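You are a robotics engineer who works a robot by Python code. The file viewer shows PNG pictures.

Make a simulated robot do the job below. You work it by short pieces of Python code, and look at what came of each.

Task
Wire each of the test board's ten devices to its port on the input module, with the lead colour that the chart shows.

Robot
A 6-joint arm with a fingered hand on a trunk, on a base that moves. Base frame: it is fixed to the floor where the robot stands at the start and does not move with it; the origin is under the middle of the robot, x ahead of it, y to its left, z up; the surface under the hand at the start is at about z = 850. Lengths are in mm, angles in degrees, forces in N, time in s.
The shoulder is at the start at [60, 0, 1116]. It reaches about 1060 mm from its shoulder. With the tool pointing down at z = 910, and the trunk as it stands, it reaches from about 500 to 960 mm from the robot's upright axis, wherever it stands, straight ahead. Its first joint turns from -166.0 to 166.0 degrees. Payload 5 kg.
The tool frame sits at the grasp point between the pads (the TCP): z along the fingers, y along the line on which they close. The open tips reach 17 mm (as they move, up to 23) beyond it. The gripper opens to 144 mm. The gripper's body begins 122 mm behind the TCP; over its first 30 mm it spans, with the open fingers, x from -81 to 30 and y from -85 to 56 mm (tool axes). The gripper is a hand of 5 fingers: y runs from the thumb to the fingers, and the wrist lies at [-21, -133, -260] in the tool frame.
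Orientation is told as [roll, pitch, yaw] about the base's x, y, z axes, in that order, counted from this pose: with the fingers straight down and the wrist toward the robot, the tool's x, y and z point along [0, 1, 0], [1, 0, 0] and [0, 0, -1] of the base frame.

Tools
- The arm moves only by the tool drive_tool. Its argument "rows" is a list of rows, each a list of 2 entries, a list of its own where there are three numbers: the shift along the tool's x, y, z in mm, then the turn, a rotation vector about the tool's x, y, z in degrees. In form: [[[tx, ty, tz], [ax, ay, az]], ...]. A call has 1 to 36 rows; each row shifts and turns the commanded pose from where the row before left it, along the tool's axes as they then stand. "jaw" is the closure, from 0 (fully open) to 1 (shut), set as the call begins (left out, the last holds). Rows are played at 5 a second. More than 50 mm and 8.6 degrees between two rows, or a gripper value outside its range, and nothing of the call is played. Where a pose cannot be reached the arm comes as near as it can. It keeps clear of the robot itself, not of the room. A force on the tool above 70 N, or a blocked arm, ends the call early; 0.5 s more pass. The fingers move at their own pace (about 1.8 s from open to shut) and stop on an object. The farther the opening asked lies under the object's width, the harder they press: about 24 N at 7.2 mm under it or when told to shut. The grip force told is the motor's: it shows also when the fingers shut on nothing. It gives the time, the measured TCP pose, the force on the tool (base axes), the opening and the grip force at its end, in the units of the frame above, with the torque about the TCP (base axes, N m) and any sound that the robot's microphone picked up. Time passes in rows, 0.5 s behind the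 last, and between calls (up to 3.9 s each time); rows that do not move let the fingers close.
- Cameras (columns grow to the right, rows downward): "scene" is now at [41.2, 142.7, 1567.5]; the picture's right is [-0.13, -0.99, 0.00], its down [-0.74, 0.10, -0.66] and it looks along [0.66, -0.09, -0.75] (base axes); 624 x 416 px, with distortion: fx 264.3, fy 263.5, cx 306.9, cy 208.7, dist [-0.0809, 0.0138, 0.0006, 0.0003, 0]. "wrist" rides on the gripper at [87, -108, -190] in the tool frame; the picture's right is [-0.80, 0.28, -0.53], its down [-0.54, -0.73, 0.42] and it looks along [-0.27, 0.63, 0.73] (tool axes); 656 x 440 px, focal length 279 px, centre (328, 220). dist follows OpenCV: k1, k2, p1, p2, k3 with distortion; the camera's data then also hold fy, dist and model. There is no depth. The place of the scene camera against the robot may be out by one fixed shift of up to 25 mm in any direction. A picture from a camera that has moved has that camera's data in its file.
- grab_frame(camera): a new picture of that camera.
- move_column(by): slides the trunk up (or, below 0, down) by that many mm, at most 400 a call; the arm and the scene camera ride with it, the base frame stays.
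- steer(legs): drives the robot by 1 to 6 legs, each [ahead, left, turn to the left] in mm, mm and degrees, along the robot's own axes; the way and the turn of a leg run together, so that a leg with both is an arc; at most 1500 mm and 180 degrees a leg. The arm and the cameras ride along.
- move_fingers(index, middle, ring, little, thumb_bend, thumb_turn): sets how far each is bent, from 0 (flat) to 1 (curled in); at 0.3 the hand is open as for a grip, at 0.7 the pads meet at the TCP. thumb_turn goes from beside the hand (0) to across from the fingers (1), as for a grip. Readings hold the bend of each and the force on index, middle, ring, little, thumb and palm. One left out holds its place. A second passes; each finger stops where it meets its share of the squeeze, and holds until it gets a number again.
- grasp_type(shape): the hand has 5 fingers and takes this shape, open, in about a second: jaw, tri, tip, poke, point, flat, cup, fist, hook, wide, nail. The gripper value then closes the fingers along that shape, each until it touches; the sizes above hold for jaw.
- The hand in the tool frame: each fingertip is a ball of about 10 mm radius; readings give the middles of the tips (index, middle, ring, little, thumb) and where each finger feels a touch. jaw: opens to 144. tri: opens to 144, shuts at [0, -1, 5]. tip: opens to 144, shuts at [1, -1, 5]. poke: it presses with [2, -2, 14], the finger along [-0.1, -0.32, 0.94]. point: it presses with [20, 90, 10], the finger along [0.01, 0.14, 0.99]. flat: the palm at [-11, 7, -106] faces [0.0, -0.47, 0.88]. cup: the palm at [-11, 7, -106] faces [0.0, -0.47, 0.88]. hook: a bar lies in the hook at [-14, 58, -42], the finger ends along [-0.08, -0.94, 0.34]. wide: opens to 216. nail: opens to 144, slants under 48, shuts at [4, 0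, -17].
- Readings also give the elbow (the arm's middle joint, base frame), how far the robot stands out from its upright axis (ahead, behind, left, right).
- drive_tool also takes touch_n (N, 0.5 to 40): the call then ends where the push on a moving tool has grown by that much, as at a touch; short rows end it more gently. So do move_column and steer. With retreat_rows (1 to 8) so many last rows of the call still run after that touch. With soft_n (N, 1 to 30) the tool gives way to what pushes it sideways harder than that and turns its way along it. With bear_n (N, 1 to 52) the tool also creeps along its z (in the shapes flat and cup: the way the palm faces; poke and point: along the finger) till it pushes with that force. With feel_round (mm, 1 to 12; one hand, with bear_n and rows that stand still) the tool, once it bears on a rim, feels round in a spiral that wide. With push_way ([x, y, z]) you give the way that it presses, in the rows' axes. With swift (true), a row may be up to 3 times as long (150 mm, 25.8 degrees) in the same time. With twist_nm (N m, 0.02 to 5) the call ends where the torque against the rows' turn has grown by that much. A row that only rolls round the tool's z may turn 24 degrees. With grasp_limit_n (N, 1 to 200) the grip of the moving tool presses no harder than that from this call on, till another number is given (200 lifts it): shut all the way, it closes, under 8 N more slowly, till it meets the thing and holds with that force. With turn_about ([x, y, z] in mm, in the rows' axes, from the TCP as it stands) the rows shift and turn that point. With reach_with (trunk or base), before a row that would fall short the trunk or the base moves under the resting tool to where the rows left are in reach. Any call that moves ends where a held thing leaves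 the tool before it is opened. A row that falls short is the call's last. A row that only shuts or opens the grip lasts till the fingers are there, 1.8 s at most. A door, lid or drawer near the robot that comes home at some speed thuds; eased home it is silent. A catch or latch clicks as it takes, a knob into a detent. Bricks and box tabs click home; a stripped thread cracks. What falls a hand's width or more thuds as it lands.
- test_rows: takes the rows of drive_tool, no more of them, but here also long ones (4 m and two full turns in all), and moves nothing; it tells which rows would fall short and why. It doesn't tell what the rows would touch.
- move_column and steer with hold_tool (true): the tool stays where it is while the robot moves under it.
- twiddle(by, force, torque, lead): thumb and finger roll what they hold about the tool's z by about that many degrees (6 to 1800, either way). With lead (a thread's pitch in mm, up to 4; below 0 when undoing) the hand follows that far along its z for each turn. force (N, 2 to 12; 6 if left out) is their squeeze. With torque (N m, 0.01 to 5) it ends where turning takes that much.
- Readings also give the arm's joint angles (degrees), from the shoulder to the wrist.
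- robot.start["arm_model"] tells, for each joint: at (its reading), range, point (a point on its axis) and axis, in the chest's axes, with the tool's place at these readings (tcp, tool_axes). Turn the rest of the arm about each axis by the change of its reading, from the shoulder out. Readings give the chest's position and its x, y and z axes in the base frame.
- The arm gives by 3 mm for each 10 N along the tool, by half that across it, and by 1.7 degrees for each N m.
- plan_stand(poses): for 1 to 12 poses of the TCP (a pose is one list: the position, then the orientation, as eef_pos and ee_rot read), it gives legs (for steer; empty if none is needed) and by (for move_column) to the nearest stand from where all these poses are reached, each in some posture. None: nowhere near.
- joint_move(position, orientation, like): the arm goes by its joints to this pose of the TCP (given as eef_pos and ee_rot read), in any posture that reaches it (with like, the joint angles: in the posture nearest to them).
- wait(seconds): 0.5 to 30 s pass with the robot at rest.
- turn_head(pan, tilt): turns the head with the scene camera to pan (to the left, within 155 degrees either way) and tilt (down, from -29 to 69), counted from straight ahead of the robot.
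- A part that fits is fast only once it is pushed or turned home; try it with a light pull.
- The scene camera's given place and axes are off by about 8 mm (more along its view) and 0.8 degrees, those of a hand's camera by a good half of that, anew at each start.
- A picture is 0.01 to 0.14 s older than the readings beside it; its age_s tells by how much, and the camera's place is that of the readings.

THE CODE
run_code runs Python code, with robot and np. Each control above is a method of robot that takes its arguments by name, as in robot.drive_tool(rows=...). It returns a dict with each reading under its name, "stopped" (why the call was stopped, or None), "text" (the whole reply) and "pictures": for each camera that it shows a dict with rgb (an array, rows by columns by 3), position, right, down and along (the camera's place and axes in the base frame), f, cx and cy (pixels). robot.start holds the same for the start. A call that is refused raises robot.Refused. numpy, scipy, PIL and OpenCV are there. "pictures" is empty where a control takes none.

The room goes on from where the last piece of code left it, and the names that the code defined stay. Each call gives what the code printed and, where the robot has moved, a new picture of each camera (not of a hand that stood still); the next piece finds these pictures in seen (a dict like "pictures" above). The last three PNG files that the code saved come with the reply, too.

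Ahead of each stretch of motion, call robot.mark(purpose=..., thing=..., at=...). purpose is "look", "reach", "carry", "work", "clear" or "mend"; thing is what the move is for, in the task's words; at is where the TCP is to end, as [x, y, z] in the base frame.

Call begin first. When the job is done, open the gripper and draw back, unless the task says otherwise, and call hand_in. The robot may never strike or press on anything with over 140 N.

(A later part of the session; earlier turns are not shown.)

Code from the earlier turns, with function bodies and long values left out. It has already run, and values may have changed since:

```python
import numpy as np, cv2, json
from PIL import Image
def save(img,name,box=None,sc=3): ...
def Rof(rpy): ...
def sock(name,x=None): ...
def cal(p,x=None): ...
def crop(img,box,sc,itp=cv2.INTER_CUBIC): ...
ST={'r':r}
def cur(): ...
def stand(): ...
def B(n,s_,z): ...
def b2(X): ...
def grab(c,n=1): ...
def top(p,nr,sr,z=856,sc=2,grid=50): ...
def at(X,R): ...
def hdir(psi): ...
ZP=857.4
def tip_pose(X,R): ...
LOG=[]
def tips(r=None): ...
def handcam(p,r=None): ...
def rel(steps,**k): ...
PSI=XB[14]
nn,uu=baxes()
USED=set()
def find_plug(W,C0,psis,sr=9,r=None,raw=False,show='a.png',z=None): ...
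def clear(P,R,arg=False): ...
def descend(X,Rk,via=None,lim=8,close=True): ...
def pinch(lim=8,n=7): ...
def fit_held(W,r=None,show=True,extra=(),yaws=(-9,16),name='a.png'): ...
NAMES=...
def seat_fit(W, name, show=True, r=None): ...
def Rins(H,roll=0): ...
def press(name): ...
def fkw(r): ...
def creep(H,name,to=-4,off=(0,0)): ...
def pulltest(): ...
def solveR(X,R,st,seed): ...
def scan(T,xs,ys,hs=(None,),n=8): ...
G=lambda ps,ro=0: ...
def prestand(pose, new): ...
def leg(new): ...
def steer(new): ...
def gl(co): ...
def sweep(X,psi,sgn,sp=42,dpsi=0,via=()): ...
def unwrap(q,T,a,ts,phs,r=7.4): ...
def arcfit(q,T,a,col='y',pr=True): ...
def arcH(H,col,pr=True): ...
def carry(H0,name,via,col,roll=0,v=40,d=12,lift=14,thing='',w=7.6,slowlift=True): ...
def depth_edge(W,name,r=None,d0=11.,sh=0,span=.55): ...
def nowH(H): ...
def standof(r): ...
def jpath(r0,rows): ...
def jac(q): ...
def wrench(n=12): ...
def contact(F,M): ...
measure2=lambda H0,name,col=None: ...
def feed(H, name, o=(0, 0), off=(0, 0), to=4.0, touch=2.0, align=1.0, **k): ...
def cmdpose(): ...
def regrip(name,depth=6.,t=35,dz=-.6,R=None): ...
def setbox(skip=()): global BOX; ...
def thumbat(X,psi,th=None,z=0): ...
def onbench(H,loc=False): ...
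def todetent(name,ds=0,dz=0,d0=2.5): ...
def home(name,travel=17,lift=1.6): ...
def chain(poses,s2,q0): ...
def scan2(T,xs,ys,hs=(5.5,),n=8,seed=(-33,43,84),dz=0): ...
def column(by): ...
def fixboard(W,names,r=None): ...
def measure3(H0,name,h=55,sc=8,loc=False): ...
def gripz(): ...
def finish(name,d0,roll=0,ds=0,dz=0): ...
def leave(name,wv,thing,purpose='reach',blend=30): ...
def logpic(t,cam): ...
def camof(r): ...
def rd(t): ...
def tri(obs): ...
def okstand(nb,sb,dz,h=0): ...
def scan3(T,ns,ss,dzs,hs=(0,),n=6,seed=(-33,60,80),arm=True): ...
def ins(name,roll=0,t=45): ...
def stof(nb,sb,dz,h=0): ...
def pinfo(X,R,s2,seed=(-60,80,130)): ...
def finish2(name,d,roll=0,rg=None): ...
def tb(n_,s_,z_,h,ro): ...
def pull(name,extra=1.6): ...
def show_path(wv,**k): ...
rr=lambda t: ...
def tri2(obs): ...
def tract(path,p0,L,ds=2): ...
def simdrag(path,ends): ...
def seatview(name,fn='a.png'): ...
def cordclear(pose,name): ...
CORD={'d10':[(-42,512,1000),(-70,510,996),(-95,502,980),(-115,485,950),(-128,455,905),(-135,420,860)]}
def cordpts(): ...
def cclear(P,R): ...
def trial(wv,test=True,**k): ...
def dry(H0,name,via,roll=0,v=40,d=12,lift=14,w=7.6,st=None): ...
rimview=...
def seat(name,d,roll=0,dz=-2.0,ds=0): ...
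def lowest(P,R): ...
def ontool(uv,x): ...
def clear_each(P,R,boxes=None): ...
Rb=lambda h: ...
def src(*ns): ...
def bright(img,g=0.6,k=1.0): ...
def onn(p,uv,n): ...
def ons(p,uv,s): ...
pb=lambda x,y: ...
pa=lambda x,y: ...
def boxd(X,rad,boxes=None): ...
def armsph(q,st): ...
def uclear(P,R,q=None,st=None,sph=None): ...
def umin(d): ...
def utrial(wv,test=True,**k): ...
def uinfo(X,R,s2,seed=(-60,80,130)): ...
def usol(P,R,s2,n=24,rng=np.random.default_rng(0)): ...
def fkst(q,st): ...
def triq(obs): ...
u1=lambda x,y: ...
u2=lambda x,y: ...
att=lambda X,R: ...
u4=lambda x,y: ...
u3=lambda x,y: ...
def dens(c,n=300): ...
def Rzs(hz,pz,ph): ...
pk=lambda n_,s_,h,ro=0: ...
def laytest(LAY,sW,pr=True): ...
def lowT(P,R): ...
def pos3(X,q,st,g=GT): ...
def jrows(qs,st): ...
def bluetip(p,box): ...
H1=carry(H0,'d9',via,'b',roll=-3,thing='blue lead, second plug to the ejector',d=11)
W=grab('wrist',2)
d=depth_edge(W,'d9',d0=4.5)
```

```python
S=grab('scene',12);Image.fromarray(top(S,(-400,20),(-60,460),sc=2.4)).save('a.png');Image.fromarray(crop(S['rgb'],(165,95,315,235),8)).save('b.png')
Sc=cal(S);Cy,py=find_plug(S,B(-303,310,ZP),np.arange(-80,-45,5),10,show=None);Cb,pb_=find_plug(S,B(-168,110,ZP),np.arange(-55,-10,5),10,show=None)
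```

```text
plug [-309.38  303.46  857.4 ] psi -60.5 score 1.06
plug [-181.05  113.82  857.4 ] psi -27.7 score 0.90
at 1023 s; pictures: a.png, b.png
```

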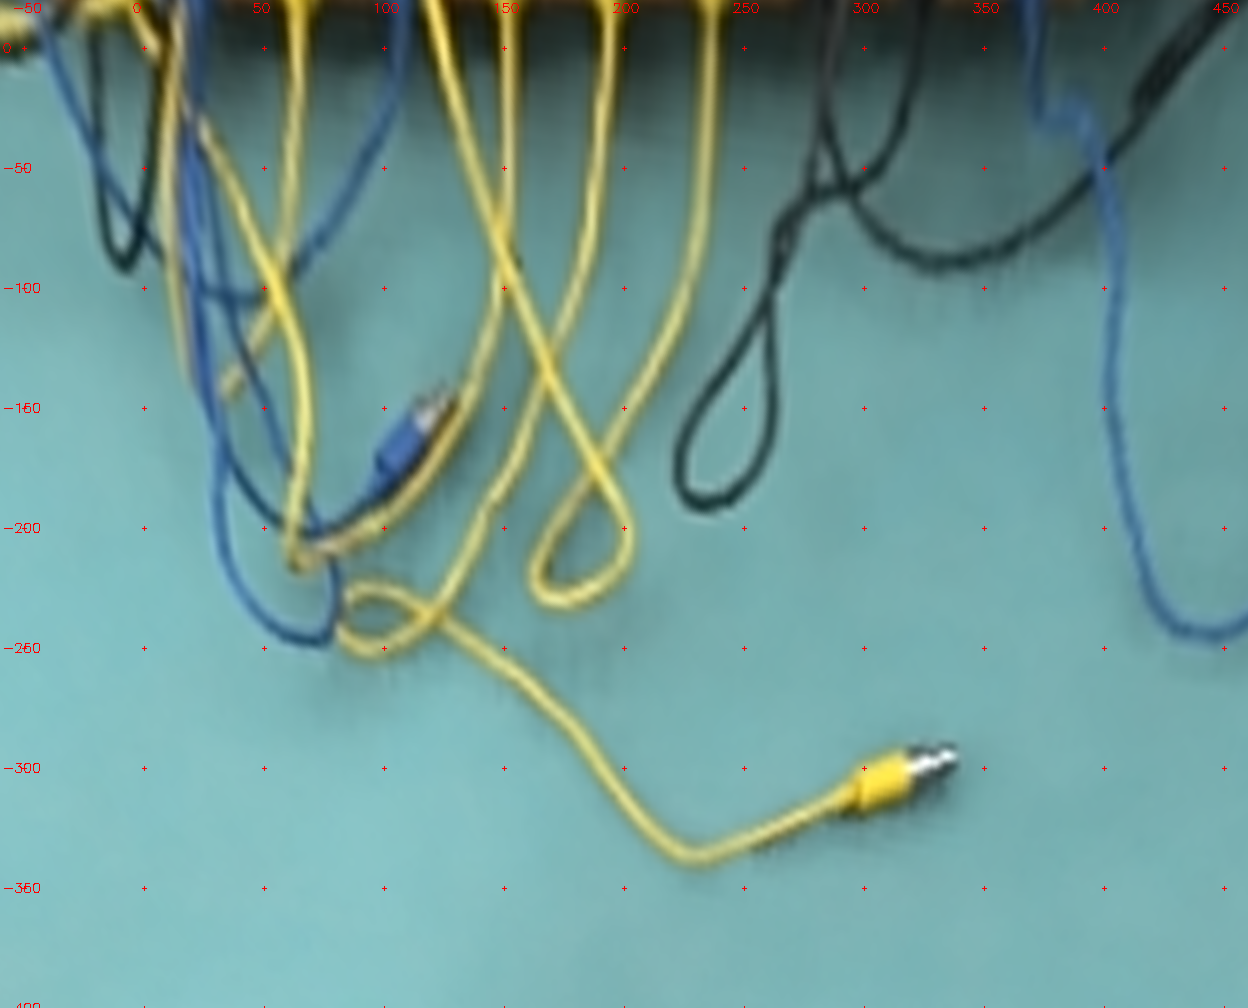

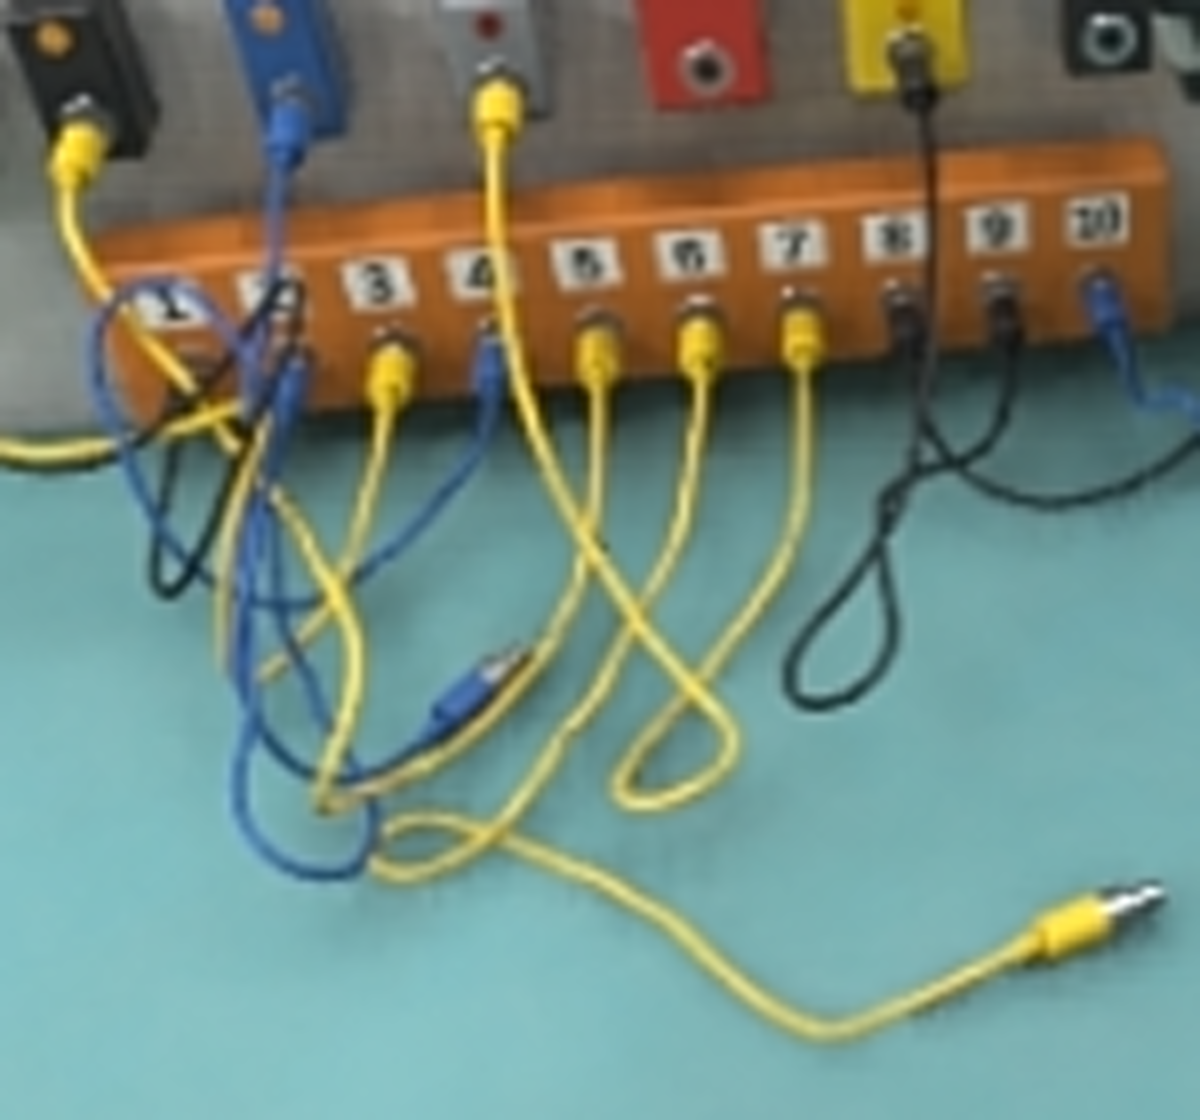

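```python
CORD['d9']=[(-42,438,1000),(-72,440,996),(-105,445,978),(-140,455,940),(-185,465,895),(-230,460,858)]
CORD['d5']=[(-42,143,1000),(-70,144,996),(-100,150,978),(-130,165,945),(-170,185,900),(-215,200,860)]
C,ps=Cy,py
wv=[at(B(-170,410,1035),G(PSI-15,0)),at(B(-290,325,965),G(ps+6)),at(C+[0,0,40]-hdir(ps)*2,G(ps-3))]
P,R=cur();setbox(['d9']);t=trial([(P+[0,0,32*.55]-nn*18*.25,R),(P+[0,0,32]-nn*18,R)]+wv,blend=40);setbox()
if 'every row' in t['text']:
    r=leave('d9',wv,"port 6's yellow lead, free plug (for the door switch)",blend=40);W=grab('wrist',3);C,ps=find_plug(W,C,np.arange(ps-16,ps+17,4),10)
```

```text
n 13 end q [-30.0, 21.0, 93.0, -64.0, 136.0, 145.0] max err 0.0001 min sv 0.24 max dq 10.6 qmin [-30.0, 8.0, 73.0, -81.0, 94.0, 91.0] qmax [-13.0, 23.0, 93.0, -64.0, 144.0, 145.0]
clear [19, 43, 74, 107, 121, 127, 133, 140, 150, 160, 169, 162, 152] 
cord [19, 31, 42, 63, 88, 100, 99, 100, 104, 111, 111, 96, 87] 
dq [2, 5, 5, 4, 7, 7, 6, 6, 5, 4, 7, 10, 4]
every row is in reach

n 13 end q [-30.0, 21.0, 93.0, -64.0, 136.0, 145.0] max err 0.0001 min sv 0.24 max dq 10.6 qmin [-30.0, 8.0, 73.0, -81.0, 94.0, 91.0] qmax [-13.0, 23.0, 93.0, -64.0, 144.0, 145.0]
clear [19, 44, 75, 107, 122, 127, 133, 141, 150, 161, 170, 163, 152]
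t 1029.3 rot [22.1, -0.1, -153.6] F [0.1, -0.2, 0.0] Fm None M [0.04, 0.02, 0.02] w 26.9 g 0.0 ff [0.1, 0.0] stop  []
plug [-307.23  304.64  857.4 ] psi -63.4 score 0.73
at 1029 s; pictures: scene, wrist, a.png
```

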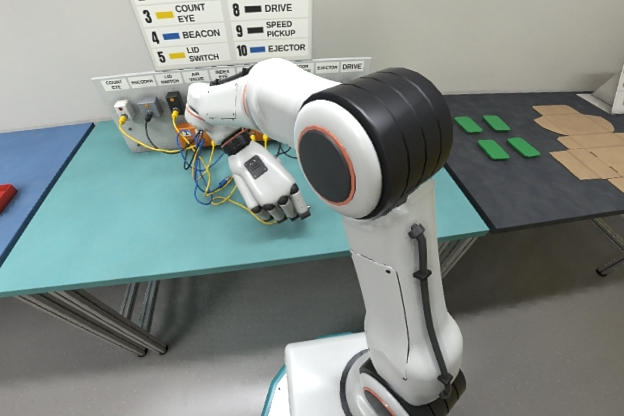

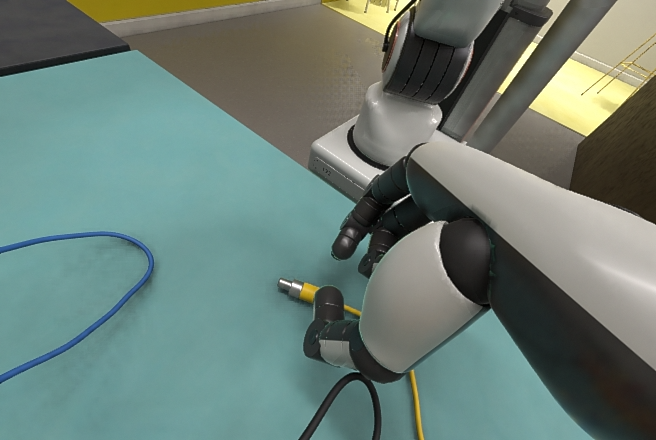

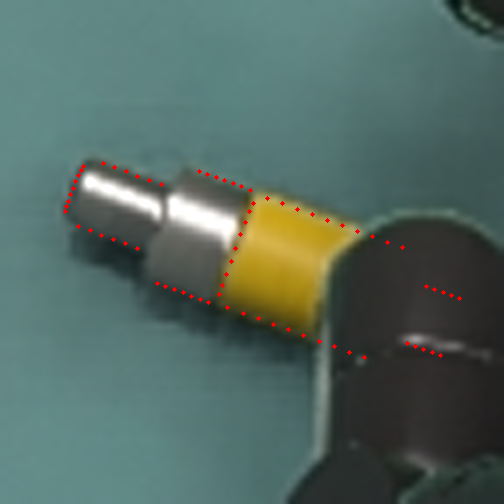

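```python
descend(C-hdir(ps)*1.0,G(ps-3),close=False);r=pinch(13,7);W=grab('wrist',4);H0=onbench(fit_held(W))
setbox();via=[(B(-250,350,940),G(PSI-45,0)),(B(-160,365,1025),G(PSI-8,0))]
ok=dry(H0,'d8',via,roll=0,d=11);print(ok,NAMES['d8'])
for ro in(-4,0,4):
    pe=tip_pose(sock('d8')+nn*11.4,Rins(H0,ro));print(ro,clear(*pe,arg=True),cclear(*pe))
```

```text
t 1031.7 rot [21.8, -0.2, -156.0] F [-0.6, 0.4, 0.3] Fm None M [0.01, 0.0, 0.0] w 26.9 g 0.1 ff [0.0, 0.3] stop stopped in row 4: the force on the tool changed by as much as was aske []
TCP [-308.39  305.17  844.1 ] tipsB [-331.9   311.02  860.73] [-286.71  293.87  862.33] touch [] B
t 1035.2 rot [21.8, 0.0, -156.5] F [1.6, -0.4, 2.8] Fm [1.0, -0.01, 3.24] M [0.02, 0.0, -0.01] w 9.1 g 12.8 ff [11.6, 13.4] stop  []
TCP [-307.73  304.53  843.3 ] tipsB [-320.4   307.28  860.11] [-294.17  296.45  862.17] touch [[4.7, 5.9, -14.7], [3.0, -9.6, -15.9]] B [-313.68  305.33  858.69] [-299.58  298.57  859.18]
held: fwd 2.1 left 0.24 yaw 5.0 (tip left 3.12) score 0.73
on bench: dv 0.44 pit 0.22
n 17 end q [-20.0, 25.0, 72.0, -73.0, 100.0, 96.0] max err 0.0001 min sv 0.28 max dq 6.9 qmin [-31.0, 4.0, 72.0, -77.0, 99.0, 96.0] qmax [-20.0, 25.0, 98.0, -58.0, 132.0, 151.0]
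  clear [126, 137, 150, 160, 171, 165, 158, 149, 139, 128, 92, 55, 21, 12, 11, 11, 11] 
  cord [68, 75, 82, 89, 97, 100, 98, 96, 98, 97, 66, 38, 17, 14, 14, 13, 13]
every row is in reach

True DOOR SWITCH
-4 (4.2, (np.int64(21), np.int64(4))) 15.691174803856274
0 (5.5, (np.int64(23), np.int64(1))) 13.563541358727246
4 (3.9, (np.int64(23), np.int64(1))) 11.342283528887688
at 1035 s; pictures: scene, wrist, a.png
```

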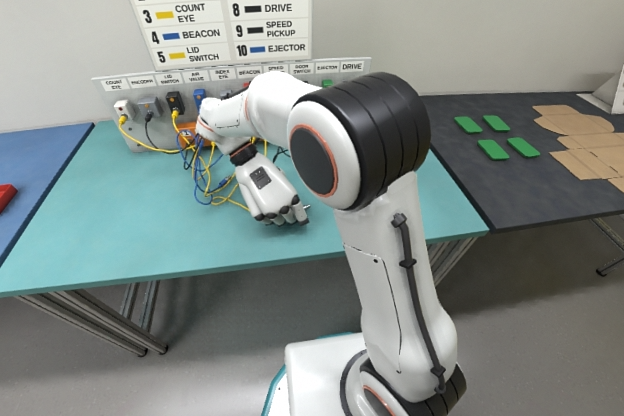

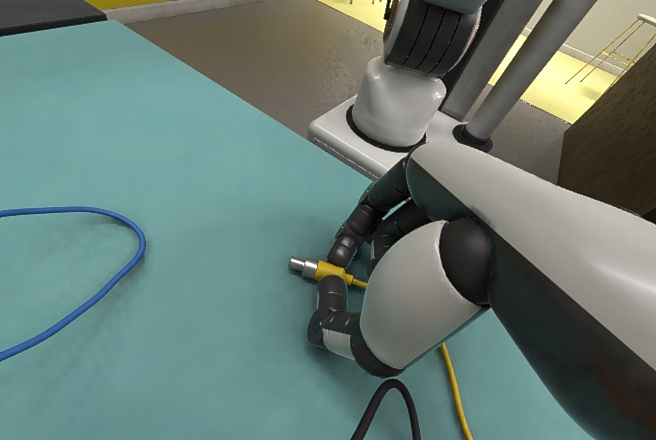

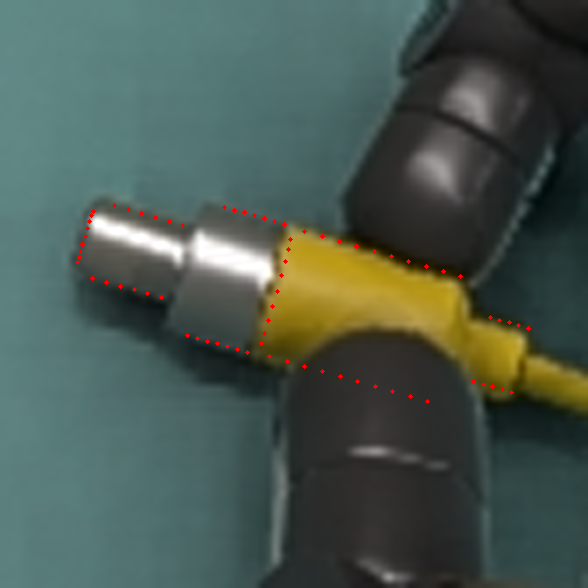

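```python
H1=carry(H0,'d8',via,'y',roll=-1,thing="port 6's yellow lead to the door switch",d=11);print(ST['r']['finger forces'])
W=H1['W']
for nm in('d9','d7'):
    print(nm,depth_edge(W,nm),end=' ');seat_fit(W,nm,show=False)
arcH(H1,'y');arcH(H0,'y')
rimview(['d8'])
```

```text
n 17 end q [-20.0, 25.0, 72.0, -74.0, 101.0, 96.0] max err 0.0001 min sv 0.28 max dq 6.9 qmin [-31.0, 4.0, 72.0, -77.0, 99.0, 96.0] qmax [-20.0, 25.0, 98.0, -58.0, 132.0, 151.0]
clearance 10.5
t 1039.0 rot [22.0, -0.9, -89.6] F [0.8, -0.5, 0.0] Fm None M [0.0, -0.03, -0.01] w 8.8 g 13.4 ff [10.8, 11.3] stop  []
TCP [-43.42 367.36 986.8 ] tipsB [ -45.9   379.83 1003.8 ] [ -46.25  350.05 1005.72] touch [[4.2, 6.9, -15.1], [3.1, -8.2, -17.4]] B [ -45.75  373.84 1002.48] [ -46.33  358.61 1003.96]
held: fwd 2.9 left 1.13 yaw 3.4 (tip left 3.09) score 0.74
dv -0.85 pit 0.90 tip [-8.6   1.06 -0.92] w 8.8
reading-aim [1.17 1.06 0.55]
[10.8, 0.0, 0.0, 0.0, 11.3, 0.0]
d9 11.0 seat: depth 11.6 nose-left 1.3 shift 1.4 score 0.49
d7 11.6 seat: depth 11.6 nose-left 3.5 shift -0.6 score 0.31
t0 22.25 toward-cam 3.4 deg, in-image 0.5 deg, rms 0.064
t0 21.28 toward-cam -1.3 deg, in-image -0.2 deg, rms 0.050
at 1039 s; pictures: scene, wrist, a.png, b.png
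```

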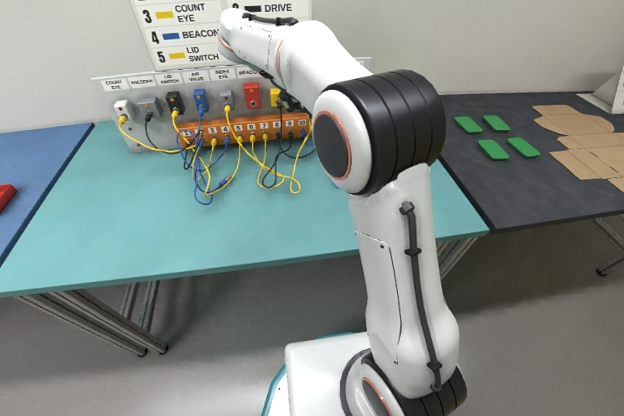

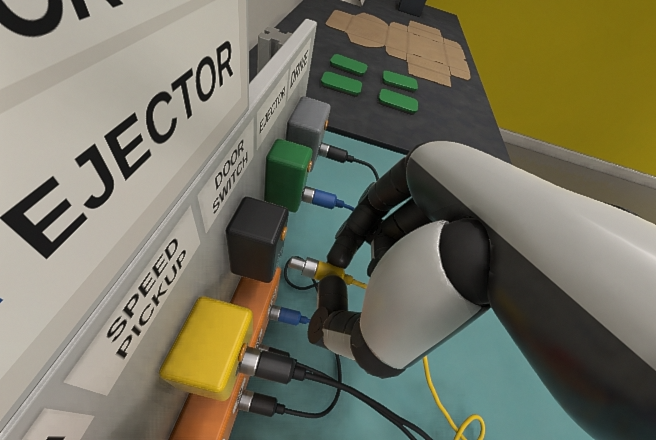

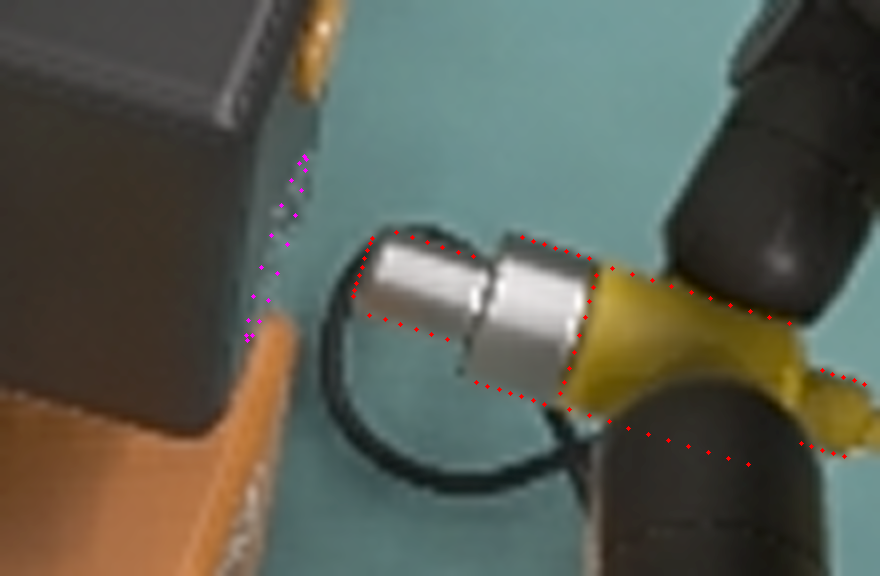

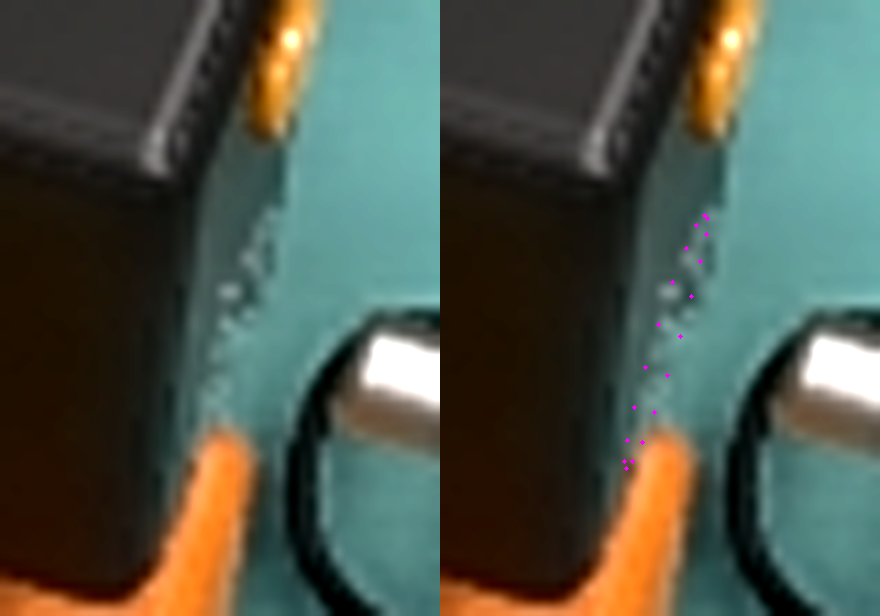

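```python
d=feed(H1,'d8',o=(0.53,1.0),off=(0.4,-0.5),to=5.3,touch=2.6);print(ST['r'].get('heard'))
```

```text
t 1041.7 rot [21.1, -1.0, -88.7] F [-1.3, -0.7, 0.3] Fm None M [0.01, -0.04, -0.02] w 8.6 g 12.9 ff [10.8, 10.5] stop stopped in row 10: the force on the tool changed by as much as was ask []
rows 10 tip [ 2.55 -0.05 -0.36] edge depth 2.3
TCP [-32.11 366.71 986.8 ] tipsB [ -34.13  379.2  1003.84] [ -34.9   349.44 1005.76] touch [[4.6, 5.6, -14.9], [3.4, -7.7, -16.8]] B [ -33.56  371.95 1002.45] [ -34.42  358.53 1003.56]
held: fwd 2.8 left 1.05 yaw 4.7 (tip left 3.74) score 0.67
None
at 1042 s; pictures: scene, wrist, a.png
```

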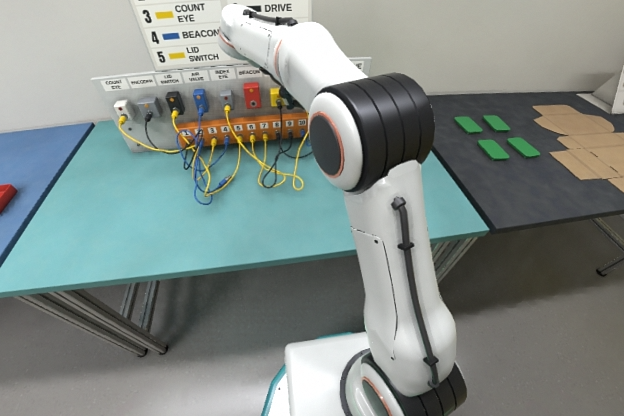

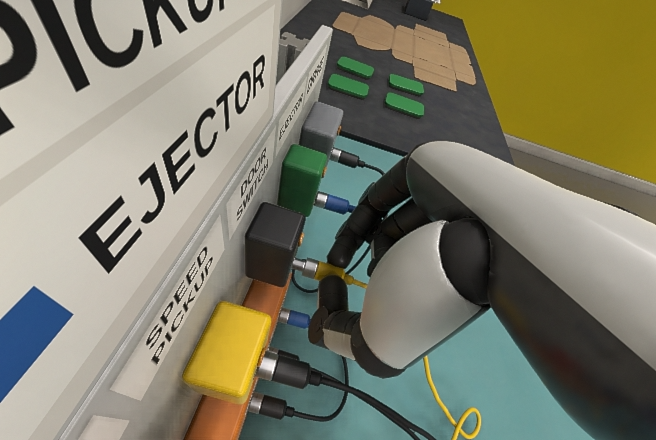

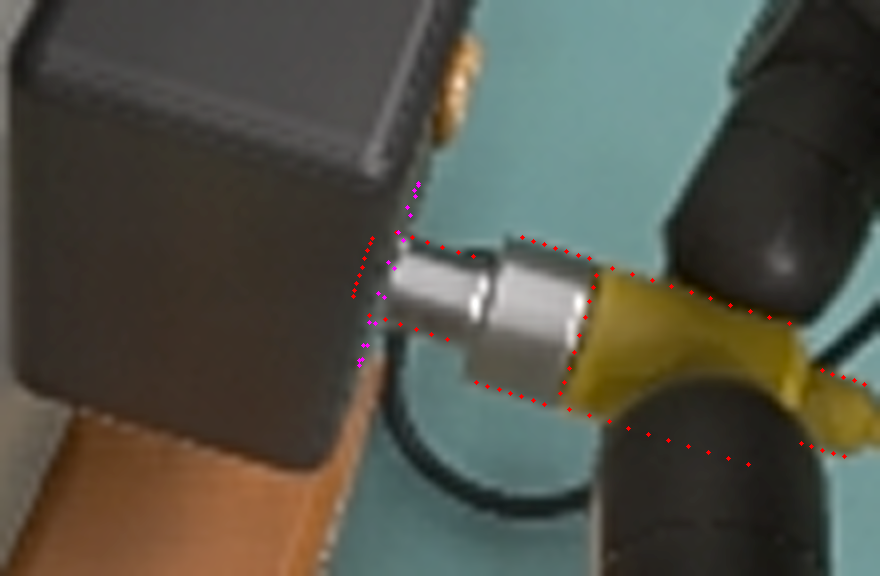

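```python
r=rel([(1.2,0,-.1)]*4+[(0,0,0)]*2,touch_n=7,jaw=1.0,grasp_limit_n=24);W=grab('wrist',2);d=depth_edge(W,'d8',d0=4.5);print('edge',d);seat_fit(W,'d8');tips();fit_held(W,show=False)
Rk=G(PSI-2.5,-1);print(clear(*at(sock('d8')+nn*(d-36)+[0,0,-2],Rk),arg=True),clear(*at(sock('d8')+nn*(11.4-36+2)+[0,0,-.5],Rk),arg=True))
```

```text
t 1043.0 rot [21.2, -1.0, -88.7] F [-4.4, -0.8, 0.5] Fm [-3.8, -0.38, 0.34] M [-0.02, -0.06, 0.04] w 7.9 g 23.6 ff [19.8, 19.8] stop  []
edge 5.0
seat: depth 5.2 nose-left 1.1 shift -1.1 score 0.61
TCP [-28.47 366.44 986.4 ] tipsB [ -30.44  377.93 1003.96] [ -31.45  350.47 1004.7 ] touch [[3.1, 5.7, -14.5], [4.2, -7.9, -15.5]] B [ -31.2   371.71 1001.14] [ -29.58  358.17 1002.23]
held: fwd 2.0 left 0.72 yaw 4.5 (tip left 3.32) score 0.66
(4.9, (np.int64(21), np.int64(4))) (5.1, (np.int64(21), np.int64(4)))
at 1043 s; pictures: scene, wrist, a.png
```

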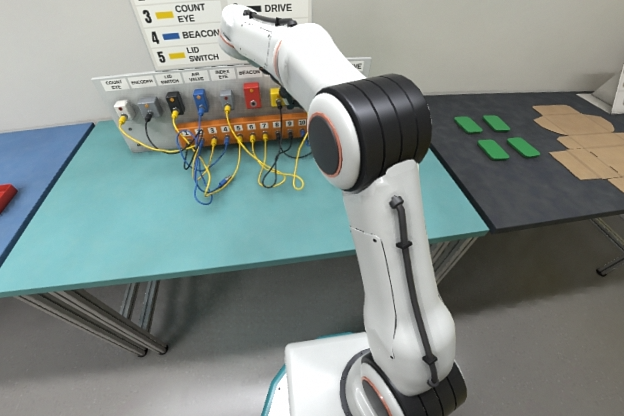

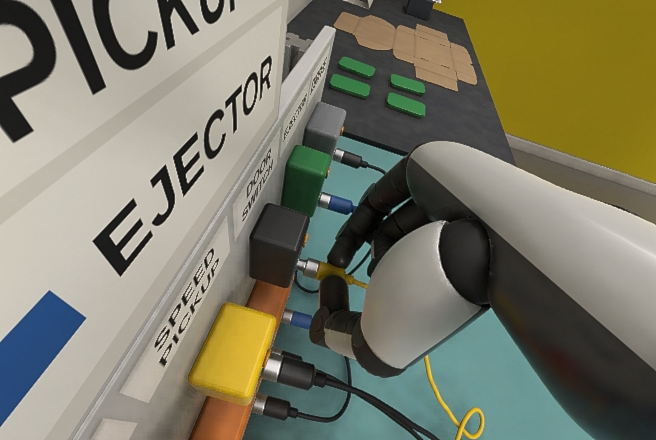

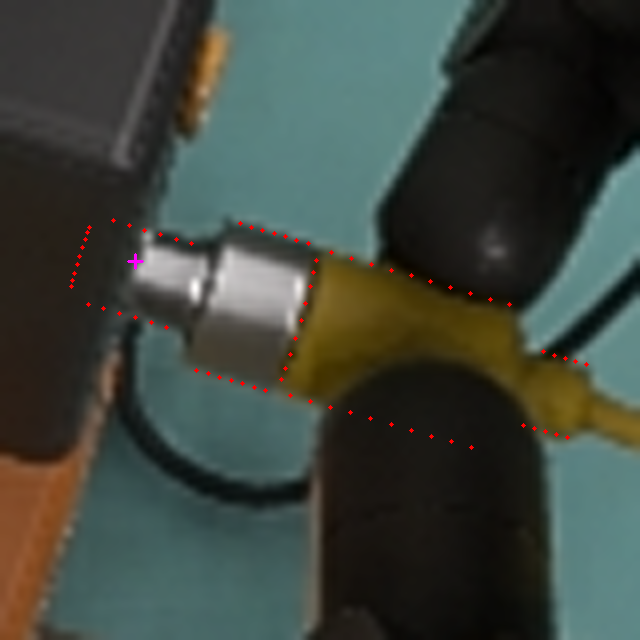

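```python
ok=home('d8',travel=16,lift=0.2);print(ok)
if ok:
    f,d=pull('d8',extra=1.0)
    if f>1.5 and d>9.8: USED.add('d8')
print(USED)
```

```text
t 1045.0 rot [21.2, -0.8, -88.8] F [-18.1, -0.9, 2.8] Fm [-19.25, -1.5, 3.09] M [0.03, -0.26, -0.02] w 7.9 g 24.2 ff [22.4, 21.8] stop  [('heard', 'snap')]
TCP [-15.63 365.53 987.7 ] tipsB [ -17.94  377.97 1004.49] [ -21.37  349.43 1005.51] touch [[3.1, 5.5, -13.8], [0.8, -7.5, -13.9]] B [ -18.11  370.67 1001.76] [ -19.35  357.56 1000.84]
edge depth 12.5
seat: depth 12.6 nose-left 1.2 shift -1.1 score 0.58
True
t 1046.3 rot [20.8, -1.1, -88.3] F [8.3, 1.8, 0.5] Fm [7.91, 1.98, -0.13] M [-0.02, 0.13, 0.05] w 6.2 g 24.0 ff [21.6, 22.1] stop  []
pull 8.1 N, edge depth 10.8
{'d1', 'p10', 'd3', 'd8', 'd9', 'p8', 'p5', 'p6', 'd4', 'd7', 'p3', 'p7', 'd2', 'p4', 'p2', 'd5', 'd10', 'p1', 'p9'}
at 1046 s; pictures: scene, wrist, a.png
```

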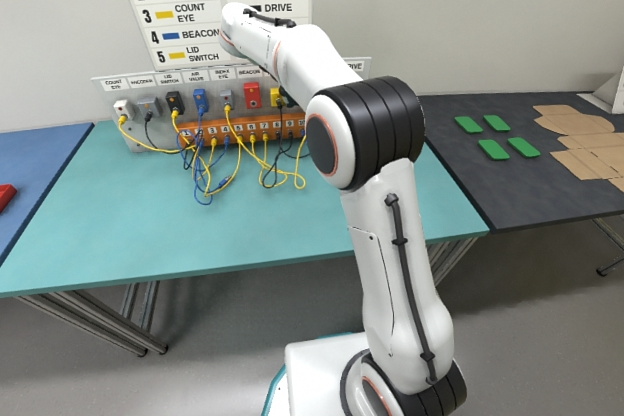

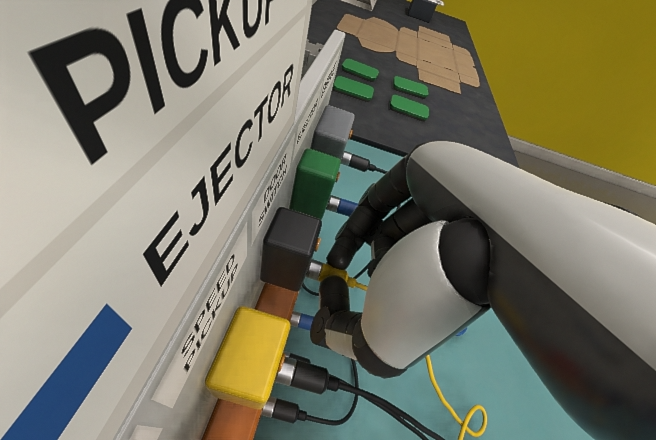

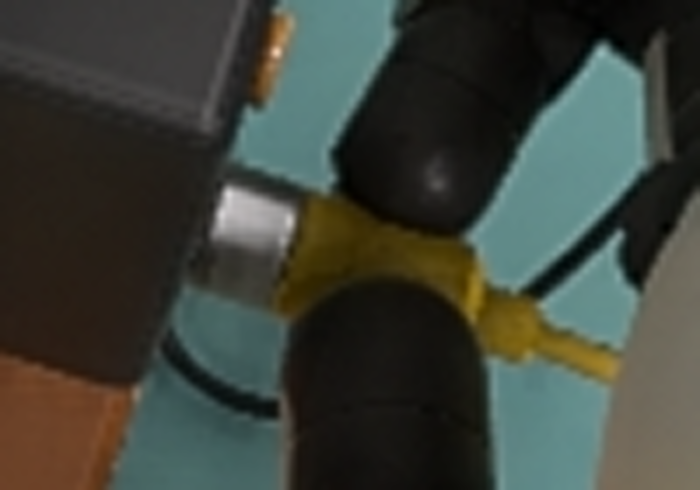

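```python
S=grab('scene',12);Image.fromarray(top(S,(-300,20),(-60,400),sc=2.7)).save('a.png');Image.fromarray(crop(S['rgb'],(165,85,315,215),8)).save('b.png')
C,ps=find_plug(S,B(-176,112,ZP),np.arange(-55,-10,5),12,show='c.png')
setbox()
for nb,sb,dz in((-776,413,-187),(-776,413,-100),(-740,330,-187),(-740,330,-100),(-720,250,-187)):
    s2=stof(nb,sb,dz,stand()[2]-PSI);print(nb,sb,dz,pinfo(C,G(ps-3),s2,seed=(-60,120,120)),'|',pinfo(*ins('d6',t=22),s2,seed=(-70,110,100)))
```

```text
plug [-180.71  113.99  857.4 ] psi -29.2 score 0.90
-776 413 -187 [-43, 51, 51, -85, 146, 116] e 0.000 sv 0.13 arm 96 hand 60 | [-31, 42, 46, -82, 118, 87] e 0.000 sv 0.16 arm 95 hand 6
-776 413 -100 [-43, 55, 57, -72, 130, 132] e 0.000 sv 0.19 arm 96 hand 60 | [-31, 42, 59, -75, 105, 102] e 0.000 sv 0.22 arm 95 hand 6
-740 330 -187 [-40, 35, 78, -71, 126, 132] e 0.000 sv 0.26 arm 96 hand 60 | [-26, 27, 70, -75, 104, 97] e 0.000 sv 0.27 arm 95 hand 6
-740 330 -100 [-40, 40, 82, -63, 113, 144] e 0.000 sv 0.30 arm 96 hand 60 | [-26, 28, 80, -71, 93, 109] e 0.000 sv 0.31 arm 95 hand 6
-720 250 -187 [-35, 25, 93, -67, 115, 137] e 0.000 sv 0.33 arm 96 hand 60 | [-19, 18, 82, -71, 94, 98] e 0.000 sv 0.32 arm 95 hand 6
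at 1046 s; pictures: a.png, b.png, c.png
```

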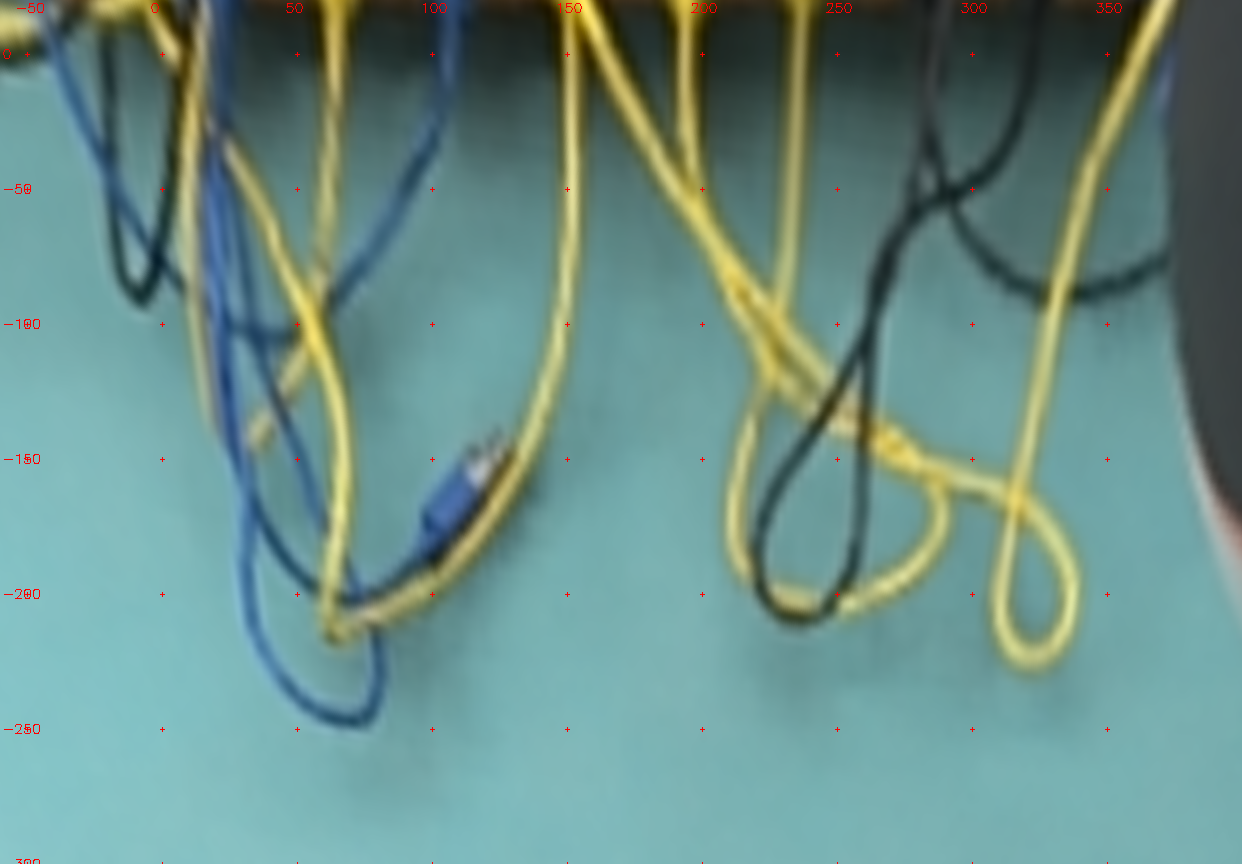

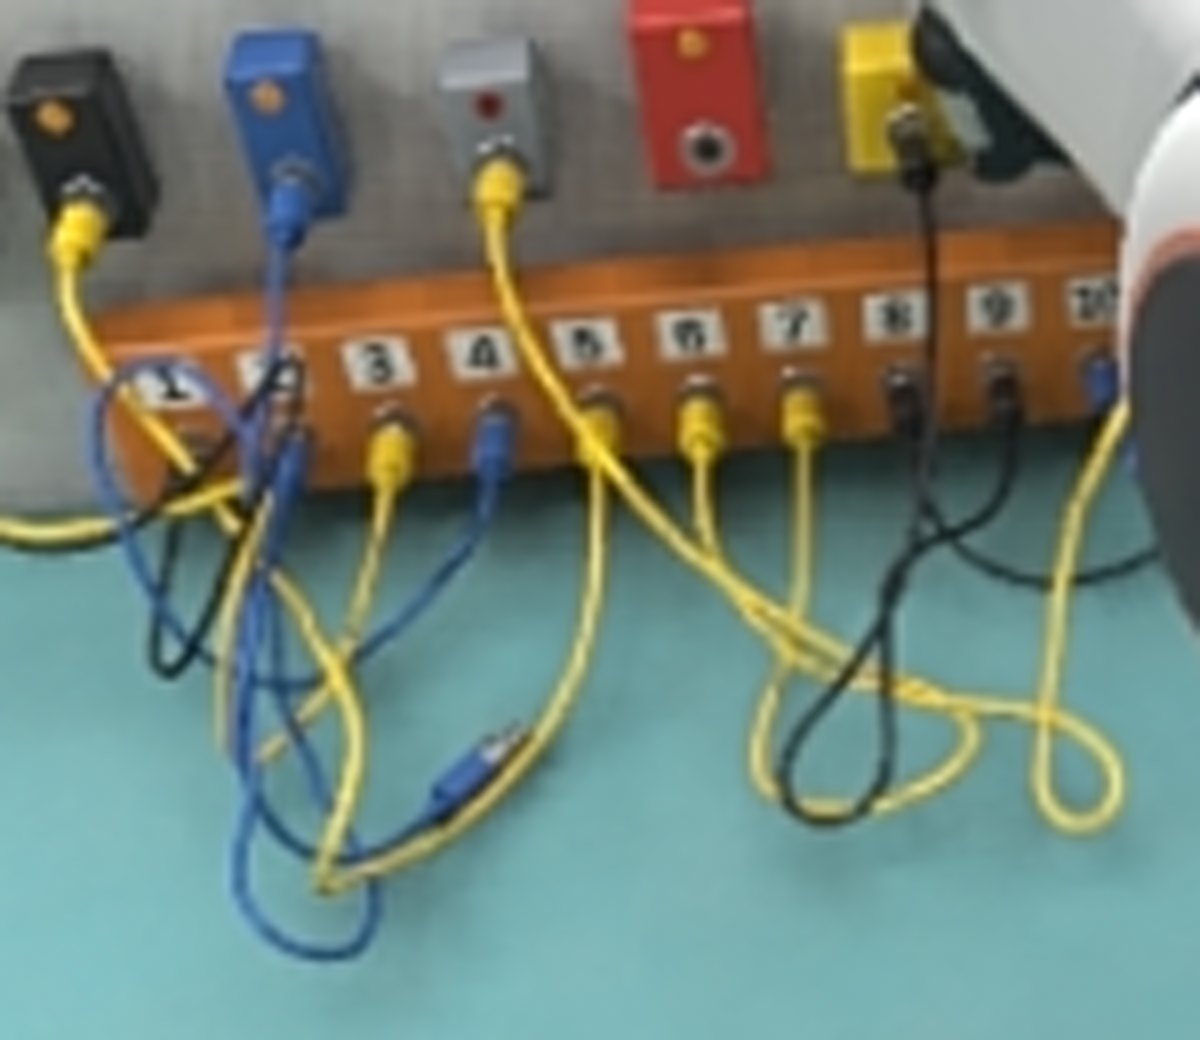

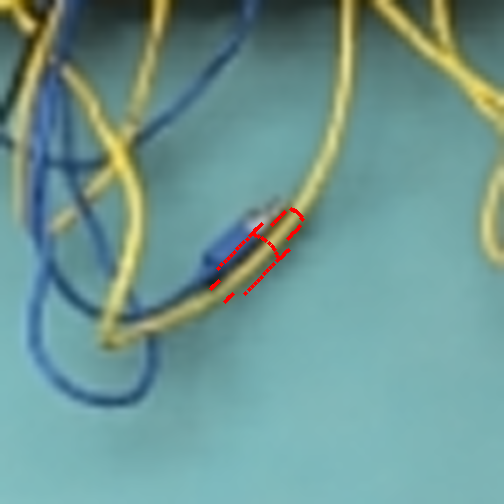

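```python
C=B(-171,107,ZP);ps=-33
for dz in(-187,-100,-40):
    s2=stand()[:3]+(1116.+dz,)
    for ro in(0,12,18): print(dz,ro,pinfo(C,G(ps-3,ro),s2,seed=(-60,120,120)))
    print('  d6',pinfo(*ins('d6',t=15),s2,seed=(-70,110,100)))
# earlier pinches made with a lean, for reference
for r0,rows_,k,r in LOG:
    if k.get('bear_n')==3 and k.get('jaw')==1.0:
        R_=Rof(r['ee_rot']);print(r['time_s'],'roll %.0f'%np.degrees(np.arcsin(-R_[2,1])),'w',r['width'],'ff',[r['finger forces'][i] for i in(0,4)],'tips z',[round(float((np.array(r['eef_pos'])+R_@np.array(r['fingertips'][i]))[2]),1) for i in(0,4)])
```

```text
-187 0 [-43, 56, 42, -96, 160, 105] e 0.000 sv 0.07 arm 78 hand 51
-187 12 [-42, 43, 60, -65, 125, 139] e 0.000 sv 0.21 arm 104 hand 76
-187 18 [-42, 38, 68, -57, 113, 148] e 0.000 sv 0.25 arm 119 hand 80
  d6 [-31, 44, 43, -83, 119, 86] e 0.000 sv 0.15 arm 88 hand 4
-100 0 [-43, 59, 48, -76, 139, 127] e 0.000 sv 0.14 arm 78 hand 51
-100 12 [-42, 48, 66, -57, 111, 150] e 0.000 sv 0.24 arm 104 hand 76
-100 18 [-42, 42, 73, -51, 100, 158] e 0.000 sv 0.28 arm 119 hand 80
  d6 [-31, 43, 57, -75, 105, 102] e 0.000 sv 0.22 arm 88 hand 4
-40 0 [-43, 64, 49, -69, 130, 135] e 0.000 sv 0.16 arm 78 hand 51
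-40 12 [-42, 52, 67, -53, 104, 156] e 0.000 sv 0.26 arm 104 hand 76
-40 18 [-42, 47, 75, -48, 93, 163] e 0.000 sv 0.29 arm 119 hand 80
  d6 [-31, 44, 62, -72, 98, 110] e 0.000 sv 0.24 arm 88 hand 4
68.6 roll -0 w 8.0 ff [10.8, 10.4] tips z [860.9, 861.5]
103.9 roll 0 w 9.9 ff [1.8, 1.6] tips z [862.5, 863.0]
126.8 roll -0 w 10.8 ff [5.3, 7.1] tips z [861.9, 863.1]
146.1 roll -0 w 8.8 ff [3.8, 5.6] tips z [861.0, 861.4]
180.3 roll 0 w 9.4 ff [4.0, 4.7] tips z [861.0, 861.7]
232.8 roll 1 w 9.2 ff [7.8, 7.1] tips z [860.6, 862.1]
260.6 roll 0 w 8.4 ff [10.4, 11.7] tips z [859.9, 862.7]
313.4 roll -0 w 8.3 ff [7.5, 8.7] tips z [861.2, 861.2]
330.2 roll 12 w 5.3 ff [11.0, 12.1] tips z [862.0, 868.7]
369.6 roll -0 w 8.6 ff [10.9, 12.4] tips z [860.5, 863.1]
398.9 roll -0 w 8.7 ff [11.4, 13.5] tips z [861.9, 862.7]
428.9 roll -0 w 7.8 ff [11.6, 13.8] tips z [860.8, 863.5]
460.4 roll -0 w 8.2 ff [11.0, 12.7] tips z [860.1, 861.1]
502.9 roll -0 w 7.7 ff [11.3, 12.0] tips z [860.9, 862.1]
534.5 roll 3 w 7.8 ff [10.1, 10.9] tips z [860.9, 864.1]
571.1 roll 0 w 8.3 ff [11.5, 13.2] tips z [859.2, 861.0]
602.5 roll 8 w 6.0 ff [11.2, 13.0] tips z [860.9, 866.7]
629.7 roll 0 w 0.0 ff [0.6, 1.9] tips z [858.6, 861.7]
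648.9 roll -0 w 0.0 ff [0.1, 2.0] tips z [861.2, 863.1]
687.7 roll 0 w 8.2 ff [11.0, 11.8] tips z [859.5, 860.4]
712.6 roll 9 w 6.9 ff [11.7, 13.4] tips z [861.0, 866.9]
757.1 roll -0 w 8.9 ff [11.2, 12.7] tips z [860.0, 861.2]
802.6 roll 5 w 7.5 ff [10.8, 11.8] tips z [862.3, 866.0]
807.0 roll -1 w 7.1 ff [13.0, 13.9] tips z [862.3, 863.7]
810.2 roll -1 w 10.3 ff [6.5, 8.9] tips z [858.2, 861.0]
968.6 roll -0 w 6.3 ff [12.4, 12.6] tips z [857.9, 861.0]
1008.1 roll 0 w 7.9 ff [10.7, 12.1] tips z [858.9, 861.2]
1035.2 roll -0 w 9.1 ff [11.6, 13.4] tips z [860.1, 862.2]
at 1046 s; pictures: none, as the robot has not moved
```

```python
CORD['d8']=[(-42,365,1000),(-72,365,996),(-105,360,978),(-135,350,940),(-165,335,895),(-210,320,858)]
CORD['d5']=[(-42,143,1000),(-70,146,994),(-100,165,965),(-125,205,920),(-145,255,880),(-170,290,858)]
CORD['d4']=[(-42,69,1000),(-72,69,996),(-110,66,975),(-160,60,930),(-210,55,885),(-248,70,856)]
CORD['d3']=[(-42,-5,1000),(-72,-3,994),(-110,20,965),(-150,60,925),(-190,72,885),(-212,63,856)]
wv=[at(B(-160,335,1040),G(PSI-8,2)),at(B(-205,200,1010),G(ps+8,8)),at(B(-195,135,975),G(ps-3,8))]
P,R=cur();setbox(['d8']);t=trial([(P+[0,0,32*.55]-nn*18*.25,R),(P+[0,0,32]-nn*18,R)]+wv,blend=40);setbox()
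if 'every row' in t['text']:
    r=leave('d8',wv,"port 4's blue lead, free plug (for the beacon)",blend=40)
    r=robot.move_column(by=95.,hold_tool=True);ST['r']=r;print(r['time_s'],r['stopped'],r['joint angles'],b2(cur()[0]),stand())
    W=grab('wrist',6);save(W['rgb'],'a.png',sc=2);Image.fromarray(top(handcam(W)[0],(-290,-60),(0,230),sc=4.5)).save('b.png')
```

```text
n 10 end q [-42.0, 38.0, 54.0, -89.0, 154.0, 111.0] max err 0.0001 min sv 0.12 max dq 9.9 qmin [-42.0, 12.0, 54.0, -89.0, 104.0, 89.0] qmax [-19.0, 38.0, 85.0, -75.0, 154.0, 114.0]
clear [17, 35, 58, 86, 105, 121, 121, 115, 107, 99] 
cord [23, 32, 45, 64, 79, 92, 92, 87, 64, 48] 
dq [2, 7, 7, 5, 6, 7, 7, 7, 9, 6]
every row is in reach

n 10 end q [-42.0, 38.0, 54.0, -89.0, 154.0, 111.0] max err 0.0001 min sv 0.12 max dq 9.9 qmin [-42.0, 12.0, 54.0, -89.0, 104.0, 89.0] qmax [-19.0, 38.0, 85.0, -75.0, 154.0, 114.0]
clear [18, 36, 58, 87, 106, 122, 121, 116, 108, 99]
t 1052.0 rot [22.3, 8.1, -126.3] F [0.1, -0.5, -0.9] Fm None M [0.0, 0.0, 0.01] w 28.1 g 0.0 ff [0.1, 0.1] stop  []
1054.1 None [-41.6, 38.7, 0.0, 65.8, -68.6, 129.5, 134.9] [-193.12  136.45  961.3 ] (95.1, -120.9, np.float64(4.45627048488363), 1024.7)
at 1054 s; pictures: scene, wrist, a.png, b.png
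```

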